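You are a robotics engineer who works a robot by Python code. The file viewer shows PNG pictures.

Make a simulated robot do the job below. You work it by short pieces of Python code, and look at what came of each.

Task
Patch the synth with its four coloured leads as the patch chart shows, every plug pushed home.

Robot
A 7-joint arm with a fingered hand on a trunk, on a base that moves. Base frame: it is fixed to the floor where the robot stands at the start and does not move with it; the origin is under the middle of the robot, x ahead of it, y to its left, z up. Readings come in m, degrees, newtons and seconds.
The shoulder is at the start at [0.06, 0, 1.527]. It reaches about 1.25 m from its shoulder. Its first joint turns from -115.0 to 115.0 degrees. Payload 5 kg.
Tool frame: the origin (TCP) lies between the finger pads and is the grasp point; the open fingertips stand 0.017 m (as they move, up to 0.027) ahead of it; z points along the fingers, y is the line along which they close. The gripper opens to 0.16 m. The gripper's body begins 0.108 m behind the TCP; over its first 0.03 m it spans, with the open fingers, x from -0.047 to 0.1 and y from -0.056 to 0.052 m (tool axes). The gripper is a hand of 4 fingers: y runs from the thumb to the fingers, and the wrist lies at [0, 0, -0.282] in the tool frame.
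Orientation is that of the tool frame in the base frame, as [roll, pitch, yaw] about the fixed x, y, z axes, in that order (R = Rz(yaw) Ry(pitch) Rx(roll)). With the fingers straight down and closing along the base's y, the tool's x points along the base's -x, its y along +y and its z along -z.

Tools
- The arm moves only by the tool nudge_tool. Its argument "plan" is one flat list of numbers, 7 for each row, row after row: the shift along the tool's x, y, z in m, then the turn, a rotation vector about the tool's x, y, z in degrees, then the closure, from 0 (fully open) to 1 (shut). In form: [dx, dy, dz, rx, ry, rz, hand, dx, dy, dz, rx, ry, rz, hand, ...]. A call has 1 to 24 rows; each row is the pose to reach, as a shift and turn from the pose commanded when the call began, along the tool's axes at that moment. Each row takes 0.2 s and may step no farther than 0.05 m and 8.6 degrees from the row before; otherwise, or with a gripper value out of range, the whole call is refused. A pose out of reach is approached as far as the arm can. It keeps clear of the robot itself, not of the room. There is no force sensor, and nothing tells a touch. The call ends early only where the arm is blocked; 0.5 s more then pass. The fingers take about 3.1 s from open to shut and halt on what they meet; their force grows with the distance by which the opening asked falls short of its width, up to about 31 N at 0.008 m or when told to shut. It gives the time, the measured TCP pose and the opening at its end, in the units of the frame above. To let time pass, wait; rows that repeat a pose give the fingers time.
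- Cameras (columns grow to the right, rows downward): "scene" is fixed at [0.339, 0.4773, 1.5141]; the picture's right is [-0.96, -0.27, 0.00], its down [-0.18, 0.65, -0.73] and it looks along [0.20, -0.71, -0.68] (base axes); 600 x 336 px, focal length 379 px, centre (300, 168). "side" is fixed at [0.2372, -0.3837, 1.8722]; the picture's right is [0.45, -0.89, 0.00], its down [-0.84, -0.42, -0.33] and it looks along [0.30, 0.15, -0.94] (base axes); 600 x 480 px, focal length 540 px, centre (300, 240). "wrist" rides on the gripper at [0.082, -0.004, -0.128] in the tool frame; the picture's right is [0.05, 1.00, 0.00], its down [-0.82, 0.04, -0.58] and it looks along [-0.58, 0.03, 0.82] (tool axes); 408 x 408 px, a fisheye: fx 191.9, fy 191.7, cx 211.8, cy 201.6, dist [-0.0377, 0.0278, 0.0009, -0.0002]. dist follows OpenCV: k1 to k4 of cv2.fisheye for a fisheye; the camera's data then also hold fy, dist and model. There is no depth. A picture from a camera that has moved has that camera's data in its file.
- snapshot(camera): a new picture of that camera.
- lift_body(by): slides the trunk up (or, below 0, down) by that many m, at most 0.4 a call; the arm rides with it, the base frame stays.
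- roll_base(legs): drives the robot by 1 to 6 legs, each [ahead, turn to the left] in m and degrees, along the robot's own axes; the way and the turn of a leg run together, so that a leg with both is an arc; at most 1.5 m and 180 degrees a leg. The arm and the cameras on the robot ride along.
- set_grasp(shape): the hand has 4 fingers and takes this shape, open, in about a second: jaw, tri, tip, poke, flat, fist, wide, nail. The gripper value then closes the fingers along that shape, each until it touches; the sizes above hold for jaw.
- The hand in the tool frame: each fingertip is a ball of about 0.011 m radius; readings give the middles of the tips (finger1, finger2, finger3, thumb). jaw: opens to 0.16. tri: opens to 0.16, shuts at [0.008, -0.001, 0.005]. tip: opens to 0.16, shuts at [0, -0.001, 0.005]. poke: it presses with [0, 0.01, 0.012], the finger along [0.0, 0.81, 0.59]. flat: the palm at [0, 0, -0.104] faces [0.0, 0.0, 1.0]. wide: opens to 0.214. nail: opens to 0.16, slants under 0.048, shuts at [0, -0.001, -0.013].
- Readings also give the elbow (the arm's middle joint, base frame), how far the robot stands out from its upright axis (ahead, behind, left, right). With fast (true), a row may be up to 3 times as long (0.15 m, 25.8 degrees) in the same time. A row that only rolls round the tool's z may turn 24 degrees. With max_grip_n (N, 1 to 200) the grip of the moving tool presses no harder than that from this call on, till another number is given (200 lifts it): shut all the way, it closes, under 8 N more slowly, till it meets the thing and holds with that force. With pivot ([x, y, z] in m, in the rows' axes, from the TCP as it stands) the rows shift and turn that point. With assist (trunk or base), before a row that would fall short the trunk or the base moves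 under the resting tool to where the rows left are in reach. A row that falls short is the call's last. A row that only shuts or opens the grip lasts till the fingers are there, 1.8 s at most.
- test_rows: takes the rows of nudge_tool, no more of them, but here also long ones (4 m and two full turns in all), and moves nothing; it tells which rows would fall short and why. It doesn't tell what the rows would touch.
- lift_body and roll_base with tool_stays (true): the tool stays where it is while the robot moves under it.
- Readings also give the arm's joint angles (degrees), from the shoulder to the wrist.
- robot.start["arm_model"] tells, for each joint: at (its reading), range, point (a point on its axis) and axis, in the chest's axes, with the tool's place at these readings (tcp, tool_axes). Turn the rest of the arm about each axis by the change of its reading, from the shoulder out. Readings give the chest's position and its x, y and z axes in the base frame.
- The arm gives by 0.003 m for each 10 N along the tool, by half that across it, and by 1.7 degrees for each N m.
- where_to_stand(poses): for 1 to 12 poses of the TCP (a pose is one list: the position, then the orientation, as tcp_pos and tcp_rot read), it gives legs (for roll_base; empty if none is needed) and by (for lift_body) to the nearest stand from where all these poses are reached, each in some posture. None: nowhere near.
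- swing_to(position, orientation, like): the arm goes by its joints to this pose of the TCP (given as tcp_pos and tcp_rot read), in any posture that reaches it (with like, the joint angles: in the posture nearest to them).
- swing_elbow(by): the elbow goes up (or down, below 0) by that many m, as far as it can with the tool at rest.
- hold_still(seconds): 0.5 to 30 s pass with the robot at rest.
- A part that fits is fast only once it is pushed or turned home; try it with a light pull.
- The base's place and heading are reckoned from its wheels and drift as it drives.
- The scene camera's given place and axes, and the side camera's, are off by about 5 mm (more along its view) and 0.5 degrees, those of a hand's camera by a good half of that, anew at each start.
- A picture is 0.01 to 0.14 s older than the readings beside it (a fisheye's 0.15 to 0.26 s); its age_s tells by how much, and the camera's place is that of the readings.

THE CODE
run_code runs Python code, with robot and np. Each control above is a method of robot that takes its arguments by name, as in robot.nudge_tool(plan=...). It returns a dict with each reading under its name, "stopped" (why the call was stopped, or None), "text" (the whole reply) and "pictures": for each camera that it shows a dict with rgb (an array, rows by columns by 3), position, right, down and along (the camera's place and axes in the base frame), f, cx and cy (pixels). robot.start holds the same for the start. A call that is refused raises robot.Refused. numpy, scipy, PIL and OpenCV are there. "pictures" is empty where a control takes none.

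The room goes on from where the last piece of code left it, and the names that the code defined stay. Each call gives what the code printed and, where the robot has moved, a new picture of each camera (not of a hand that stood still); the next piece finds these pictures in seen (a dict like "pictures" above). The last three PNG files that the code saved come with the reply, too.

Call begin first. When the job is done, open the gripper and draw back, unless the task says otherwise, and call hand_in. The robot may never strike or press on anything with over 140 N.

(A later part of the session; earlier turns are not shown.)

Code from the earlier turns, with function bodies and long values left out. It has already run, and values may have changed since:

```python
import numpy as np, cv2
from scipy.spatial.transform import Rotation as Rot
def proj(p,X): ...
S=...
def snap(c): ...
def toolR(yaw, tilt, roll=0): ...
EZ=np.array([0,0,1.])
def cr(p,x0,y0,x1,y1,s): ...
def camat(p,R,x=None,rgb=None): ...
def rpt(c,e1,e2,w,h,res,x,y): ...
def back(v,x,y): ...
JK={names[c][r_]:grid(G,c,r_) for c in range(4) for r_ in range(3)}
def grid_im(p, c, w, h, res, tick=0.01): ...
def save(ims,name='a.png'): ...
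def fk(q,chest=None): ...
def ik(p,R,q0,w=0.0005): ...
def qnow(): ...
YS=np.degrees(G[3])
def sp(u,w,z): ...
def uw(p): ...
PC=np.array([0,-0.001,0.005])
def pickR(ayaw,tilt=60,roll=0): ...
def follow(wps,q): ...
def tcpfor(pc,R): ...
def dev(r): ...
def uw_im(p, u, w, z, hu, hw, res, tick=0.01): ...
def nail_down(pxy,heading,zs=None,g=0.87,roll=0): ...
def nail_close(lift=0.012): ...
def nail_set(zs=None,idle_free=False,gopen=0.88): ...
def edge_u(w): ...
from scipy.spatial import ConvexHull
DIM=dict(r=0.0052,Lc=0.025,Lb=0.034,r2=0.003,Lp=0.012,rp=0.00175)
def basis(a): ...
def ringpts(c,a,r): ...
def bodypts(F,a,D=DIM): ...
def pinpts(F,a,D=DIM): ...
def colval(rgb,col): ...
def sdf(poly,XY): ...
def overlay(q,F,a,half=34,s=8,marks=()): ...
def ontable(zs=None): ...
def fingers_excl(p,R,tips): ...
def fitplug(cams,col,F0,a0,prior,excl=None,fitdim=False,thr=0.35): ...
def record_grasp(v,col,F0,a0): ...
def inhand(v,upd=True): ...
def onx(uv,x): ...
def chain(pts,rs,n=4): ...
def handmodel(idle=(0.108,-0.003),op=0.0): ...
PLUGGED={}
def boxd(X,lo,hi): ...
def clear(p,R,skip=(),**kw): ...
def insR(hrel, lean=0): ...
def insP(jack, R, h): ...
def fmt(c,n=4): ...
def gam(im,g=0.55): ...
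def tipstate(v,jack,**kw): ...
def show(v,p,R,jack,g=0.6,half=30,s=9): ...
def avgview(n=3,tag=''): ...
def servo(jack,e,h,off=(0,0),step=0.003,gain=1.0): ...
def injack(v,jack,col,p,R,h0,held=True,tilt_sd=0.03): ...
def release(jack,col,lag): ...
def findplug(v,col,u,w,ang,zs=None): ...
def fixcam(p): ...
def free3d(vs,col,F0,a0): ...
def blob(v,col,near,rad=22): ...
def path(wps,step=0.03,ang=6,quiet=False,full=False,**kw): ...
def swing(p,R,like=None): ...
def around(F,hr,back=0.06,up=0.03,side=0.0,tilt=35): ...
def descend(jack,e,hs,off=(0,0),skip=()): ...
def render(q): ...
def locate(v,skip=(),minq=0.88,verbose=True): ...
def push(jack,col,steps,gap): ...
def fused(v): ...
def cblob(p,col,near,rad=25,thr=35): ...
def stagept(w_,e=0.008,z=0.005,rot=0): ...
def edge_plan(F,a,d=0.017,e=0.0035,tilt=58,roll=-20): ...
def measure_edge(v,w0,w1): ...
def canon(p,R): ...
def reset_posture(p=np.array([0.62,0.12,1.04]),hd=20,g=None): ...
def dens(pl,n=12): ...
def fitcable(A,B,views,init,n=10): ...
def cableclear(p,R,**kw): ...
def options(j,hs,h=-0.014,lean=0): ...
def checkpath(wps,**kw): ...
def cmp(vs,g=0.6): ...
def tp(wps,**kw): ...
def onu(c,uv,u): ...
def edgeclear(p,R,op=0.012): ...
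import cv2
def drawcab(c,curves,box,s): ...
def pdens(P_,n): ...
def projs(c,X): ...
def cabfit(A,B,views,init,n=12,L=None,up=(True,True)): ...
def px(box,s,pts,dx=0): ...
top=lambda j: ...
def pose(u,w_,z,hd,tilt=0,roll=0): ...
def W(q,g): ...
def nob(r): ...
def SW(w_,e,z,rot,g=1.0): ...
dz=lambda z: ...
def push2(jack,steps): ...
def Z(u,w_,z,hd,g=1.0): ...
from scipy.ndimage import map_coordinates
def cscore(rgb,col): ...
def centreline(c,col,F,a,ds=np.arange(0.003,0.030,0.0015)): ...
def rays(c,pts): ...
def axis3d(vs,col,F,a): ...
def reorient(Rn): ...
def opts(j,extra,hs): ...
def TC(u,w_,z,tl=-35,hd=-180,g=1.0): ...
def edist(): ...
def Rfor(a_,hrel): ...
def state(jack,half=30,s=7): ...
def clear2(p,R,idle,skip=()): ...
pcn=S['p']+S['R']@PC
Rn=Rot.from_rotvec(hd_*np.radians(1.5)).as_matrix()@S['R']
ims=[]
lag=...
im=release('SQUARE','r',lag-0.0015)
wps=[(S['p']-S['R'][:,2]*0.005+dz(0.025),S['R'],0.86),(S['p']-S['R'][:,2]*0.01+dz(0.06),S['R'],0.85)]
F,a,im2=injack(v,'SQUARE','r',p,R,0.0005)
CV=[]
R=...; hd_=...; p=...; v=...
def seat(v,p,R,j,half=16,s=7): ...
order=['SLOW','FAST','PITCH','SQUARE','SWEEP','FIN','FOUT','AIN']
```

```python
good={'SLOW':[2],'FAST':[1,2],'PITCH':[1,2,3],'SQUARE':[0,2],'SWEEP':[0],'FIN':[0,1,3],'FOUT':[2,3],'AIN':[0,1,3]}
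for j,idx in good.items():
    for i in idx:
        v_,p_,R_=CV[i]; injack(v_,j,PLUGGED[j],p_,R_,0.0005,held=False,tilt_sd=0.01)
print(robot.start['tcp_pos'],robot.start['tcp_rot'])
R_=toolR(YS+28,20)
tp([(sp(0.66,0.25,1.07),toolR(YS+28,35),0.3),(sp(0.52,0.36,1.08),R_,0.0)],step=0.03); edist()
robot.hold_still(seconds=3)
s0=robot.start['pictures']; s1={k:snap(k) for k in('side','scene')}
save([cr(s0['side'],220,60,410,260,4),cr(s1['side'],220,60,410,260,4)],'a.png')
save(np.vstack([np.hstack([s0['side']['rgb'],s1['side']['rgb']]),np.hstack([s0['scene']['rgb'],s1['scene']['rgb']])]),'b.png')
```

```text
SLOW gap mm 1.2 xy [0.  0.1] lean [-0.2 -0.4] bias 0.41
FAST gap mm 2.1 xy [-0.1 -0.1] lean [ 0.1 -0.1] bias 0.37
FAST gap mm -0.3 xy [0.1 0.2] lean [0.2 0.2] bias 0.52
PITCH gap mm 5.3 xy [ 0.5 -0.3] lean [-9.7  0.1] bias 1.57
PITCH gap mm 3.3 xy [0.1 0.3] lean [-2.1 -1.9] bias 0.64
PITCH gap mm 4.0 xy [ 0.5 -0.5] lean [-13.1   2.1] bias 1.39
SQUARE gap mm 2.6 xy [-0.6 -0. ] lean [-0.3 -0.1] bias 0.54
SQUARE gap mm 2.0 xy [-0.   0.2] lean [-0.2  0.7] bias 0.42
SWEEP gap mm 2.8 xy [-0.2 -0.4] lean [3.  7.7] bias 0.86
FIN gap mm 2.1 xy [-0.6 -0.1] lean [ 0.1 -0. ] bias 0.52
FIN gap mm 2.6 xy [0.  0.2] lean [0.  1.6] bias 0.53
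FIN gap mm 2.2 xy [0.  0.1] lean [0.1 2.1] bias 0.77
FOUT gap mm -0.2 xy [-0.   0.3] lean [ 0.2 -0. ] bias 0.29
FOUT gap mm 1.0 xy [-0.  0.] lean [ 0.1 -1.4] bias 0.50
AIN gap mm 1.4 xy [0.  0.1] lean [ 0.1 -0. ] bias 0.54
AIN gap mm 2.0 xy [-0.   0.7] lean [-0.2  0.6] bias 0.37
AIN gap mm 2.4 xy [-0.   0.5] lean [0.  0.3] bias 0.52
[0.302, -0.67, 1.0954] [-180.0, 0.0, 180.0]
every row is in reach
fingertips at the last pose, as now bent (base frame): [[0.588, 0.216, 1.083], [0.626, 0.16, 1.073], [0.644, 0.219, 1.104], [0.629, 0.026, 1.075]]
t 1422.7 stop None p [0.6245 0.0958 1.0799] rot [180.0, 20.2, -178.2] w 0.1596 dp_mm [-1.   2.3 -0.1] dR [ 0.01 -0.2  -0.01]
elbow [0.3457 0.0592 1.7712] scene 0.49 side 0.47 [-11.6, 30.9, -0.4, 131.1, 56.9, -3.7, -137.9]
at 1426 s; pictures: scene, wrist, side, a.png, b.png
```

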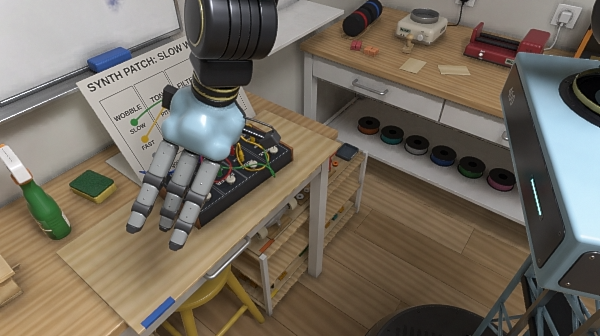

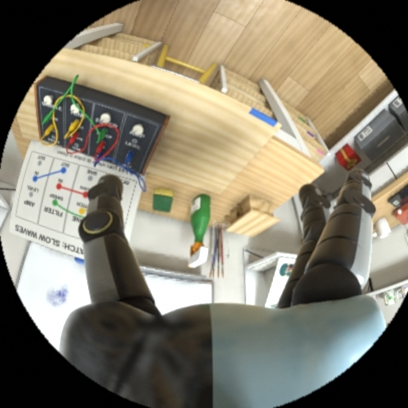

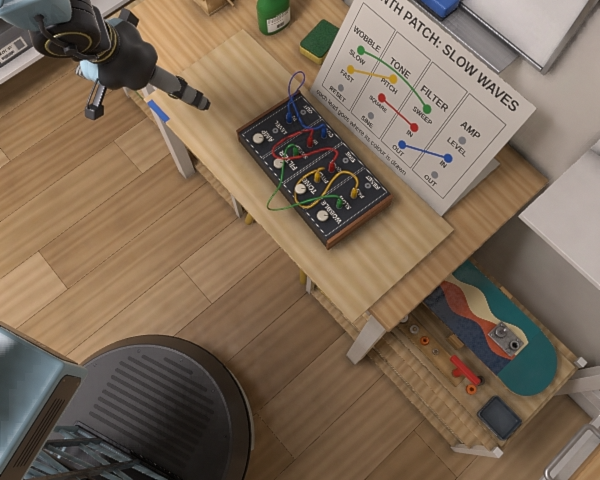

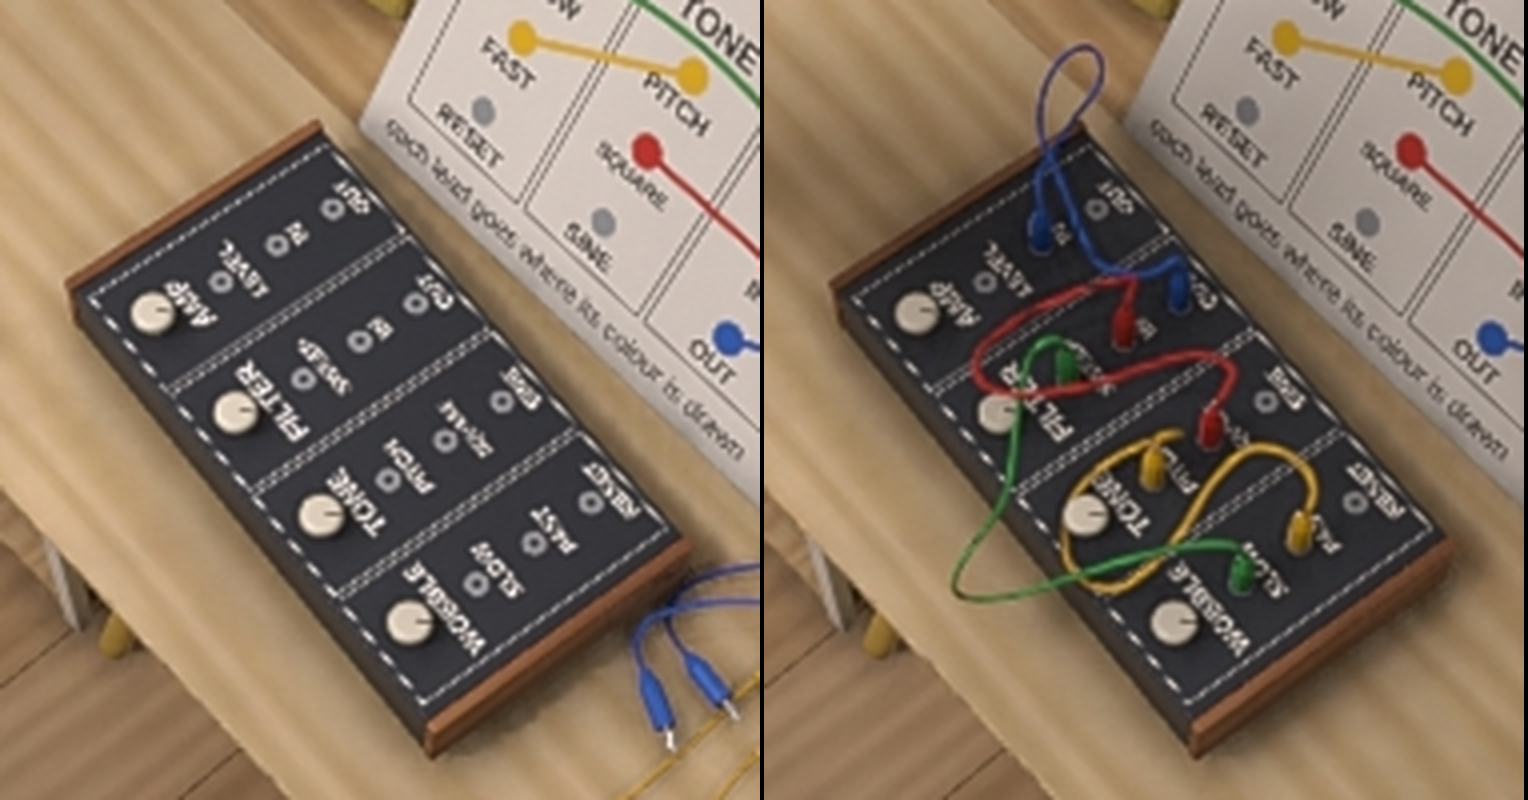

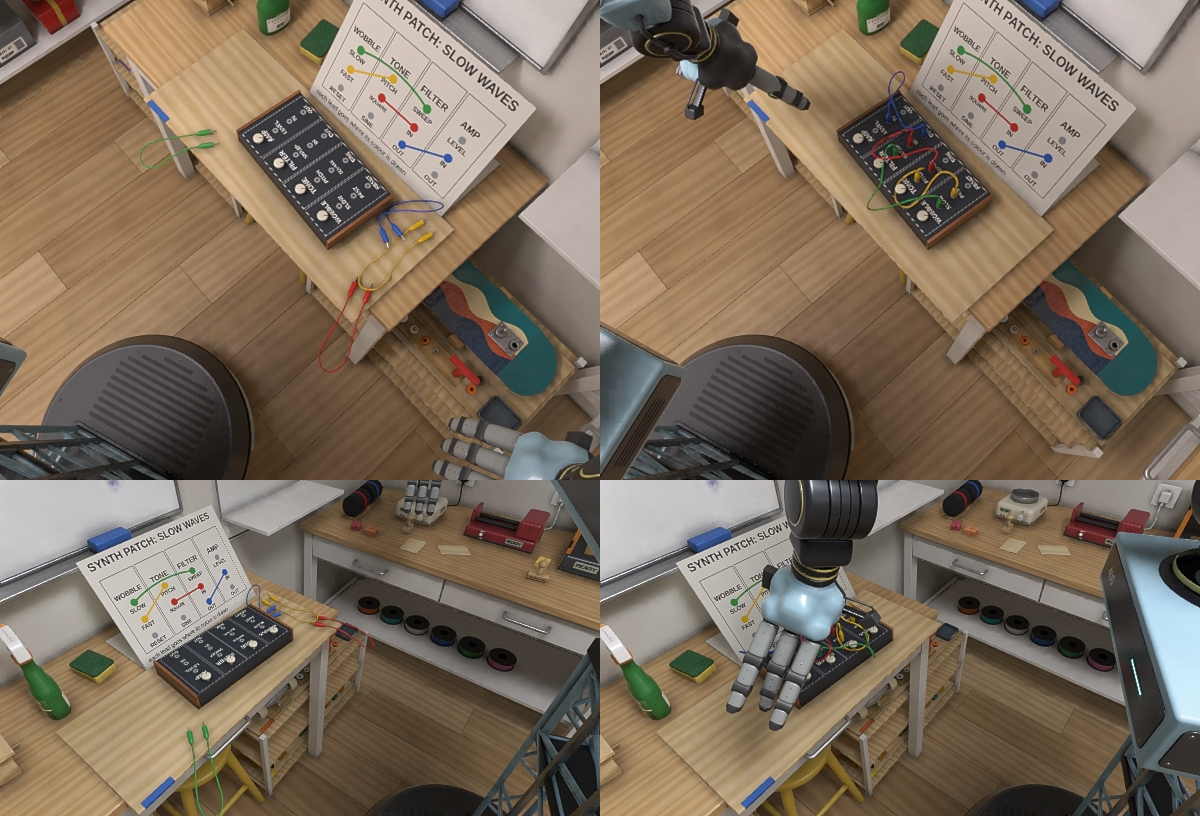

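```python
def lowedge(v,p,R,j):
    q=camat(p,R,rgb=v['rgb']); J=JK[j]; t=(q['position']-J)*[1,1,0]; t/=np.linalg.norm(t); s=np.cross(EZ,t)
    hs=np.arange(-0.008,0.016,0.0002); rgb=v['rgb'].astype(float); Y=rgb@[0.299,0.587,0.114]; prof=0; py_=0
    for an_ in (-0.3,0,0.3):
        B=J+DIM['r']*(t*np.cos(an_)+s*np.sin(an_)); uv=np.array([proj(q,B+dz(h)) for h in hs])
        prof=prof+np.stack([map_coordinates(rgb[...,c],[uv[:,1],uv[:,0]],order=3) for c in range(3)],1)/3
    ch=prof-prof.mean(1,keepdims=True); bg=ch[hs<-0.005].mean(0); fg=ch[(hs>0.006)&(hs<0.011)].mean(0); d=fg-bg
    x=(ch-bg)@d/(d@d); k=np.where((x[:-1]<0.5)&(x[1:]>=0.5))[0]
    return hs[k[0]]*1000 if len(k) else np.nan, hs, x, prof
clearv={'SLOW':[0,2],'FAST':[0,1,2],'PITCH':[1,2,3],'SQUARE':[0,2],'SWEEP':[0,2],'FIN':[0,1,3],'FOUT':[2,3],'AIN':[0,1,2,3]}
ims=[]
for j,idx in clearv.items():
    print(j,[round(float(lowedge(*CV[i],j)[0]),1) for i in idx])
best={'SLOW':2,'FAST':1,'PITCH':2,'SQUARE':0,'SWEEP':0,'FIN':0,'FOUT':2,'AIN':0}
for j,i in best.items():
    v_,p_,R_=CV[i]; q=camat(p_,R_,rgb=gam(v_['rgb'],0.7)); c=proj(q,JK[j]+dz(0.008)); x0,y0=(c-14).astype(int); ims.append(cr(q,x0,y0,x0+28,y0+28,12)[::-1,::-1])
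save(np.vstack([np.hstack(ims[:4]),np.hstack(ims[4:])]),'a.png')
```

```text
SLOW [1.2, 0.6]
FAST [1.0, 1.2, 0.4]
PITCH [1.0, 0.6, 0.8]
SQUARE [1.4, 1.2]
SWEEP [0.8, 0.8]
FIN [1.2, 0.6, 0.8]
FOUT [-1.6, 0.6]
AIN [1.0, 1.4, 1.0, 1.6]
at 1426 s; pictures: a.png
```

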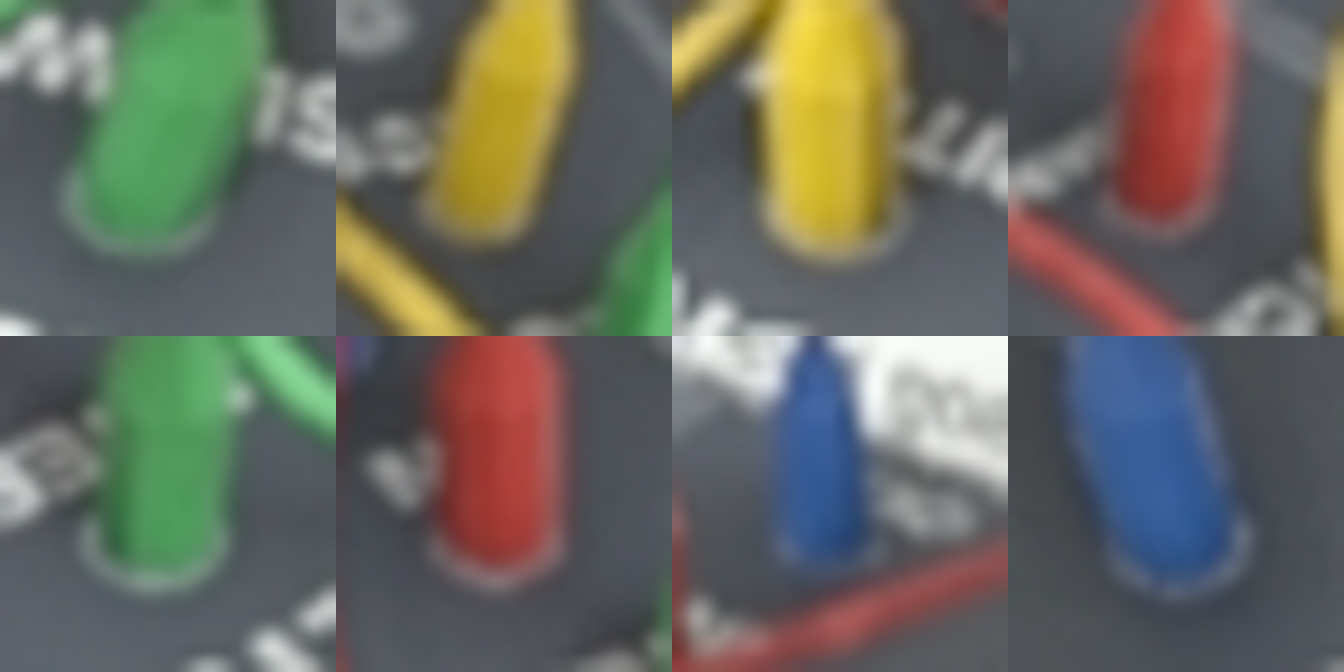

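```python
R_=toolR(YS+28,5)
tp([(np.array([0.50,0.10,1.08]),R_,0.0)],step=0.03,max_grip_n=200); edist()
robot.hold_still(seconds=3)
save([cr(snap('side'),220,60,410,260,4),cr(snap('scene'),130,100,310,240,4)])
```

```text
every row is in reach
fingertips at the last pose, as now bent (base frame): [[0.465, 0.223, 1.091], [0.498, 0.191, 1.073], [0.524, 0.226, 1.097], [0.503, 0.007, 1.076]]
t 1427.1 stop None p [0.4993 0.1007 1.0787] rot [-179.8, 5.0, -178.1] w 0.1596 dp_mm [-0.7  0.7 -1.3] dR [-0.2  -0.01  0.07]
elbow [0.2865 0.156  1.7837] scene 0.42 side 0.55 [-38.3, 29.1, -27.6, 138.0, 48.3, 15.8, -124.2]
at 1430 s; pictures: scene, wrist, side, a.png
```

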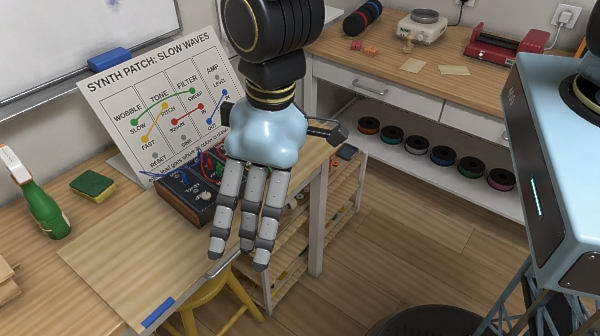

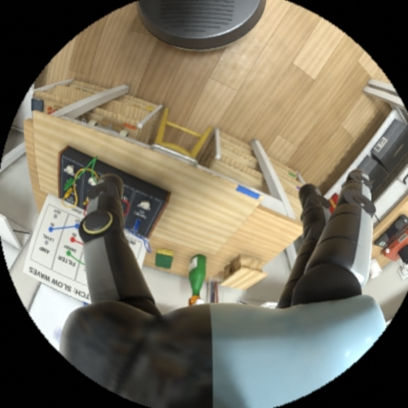

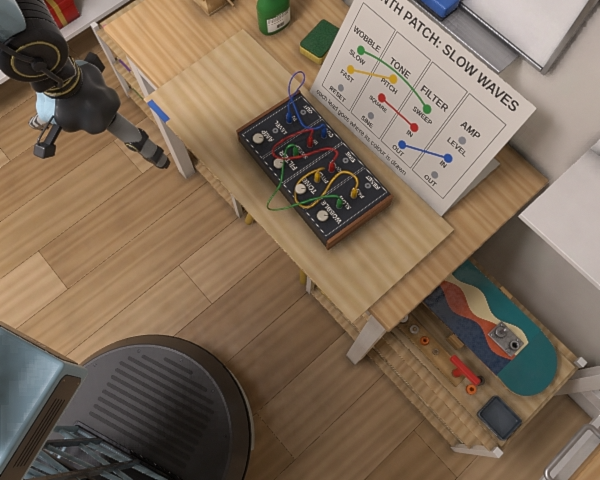

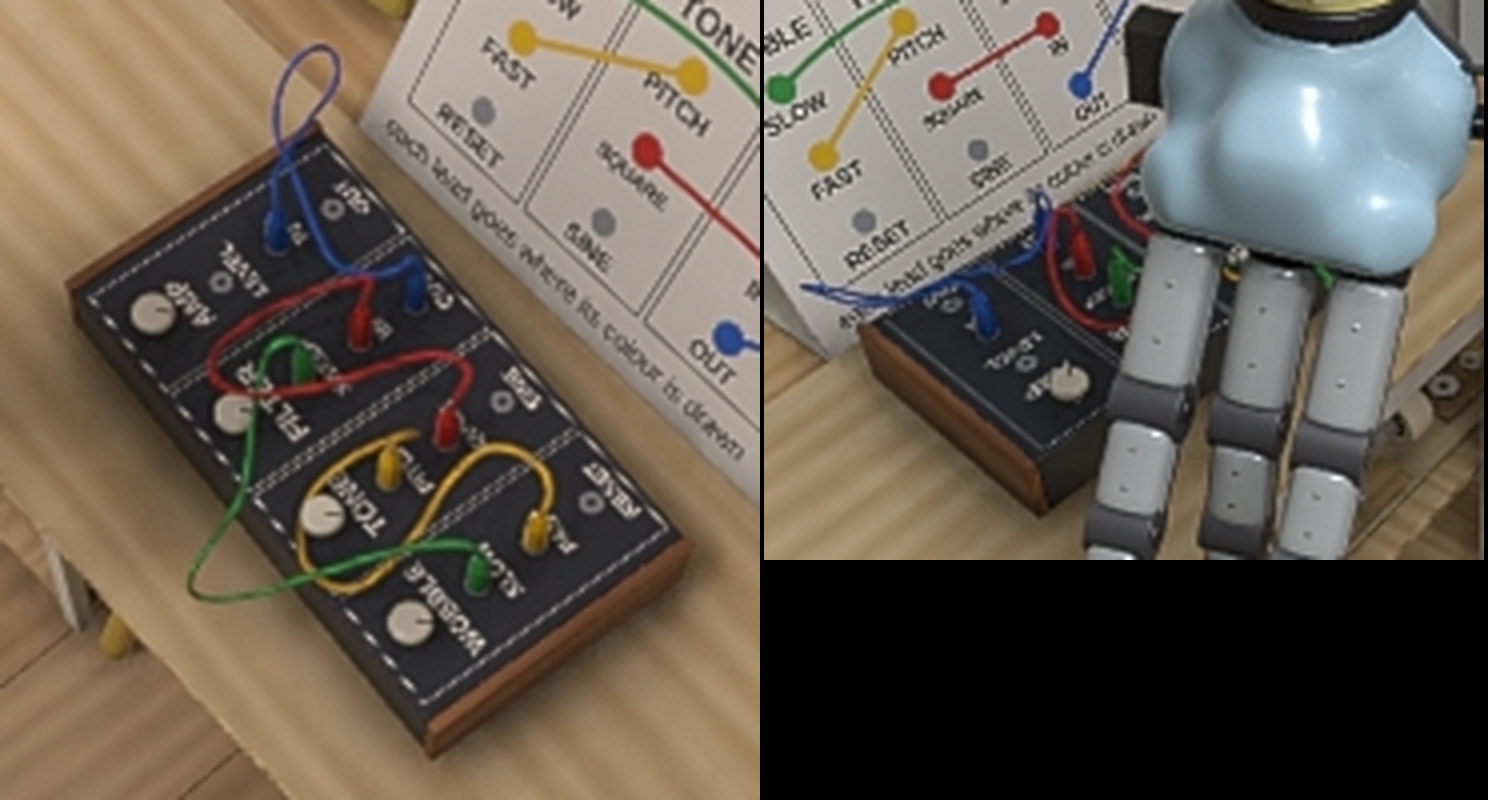

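Request:
hand_in()

```text
Handed in.
```

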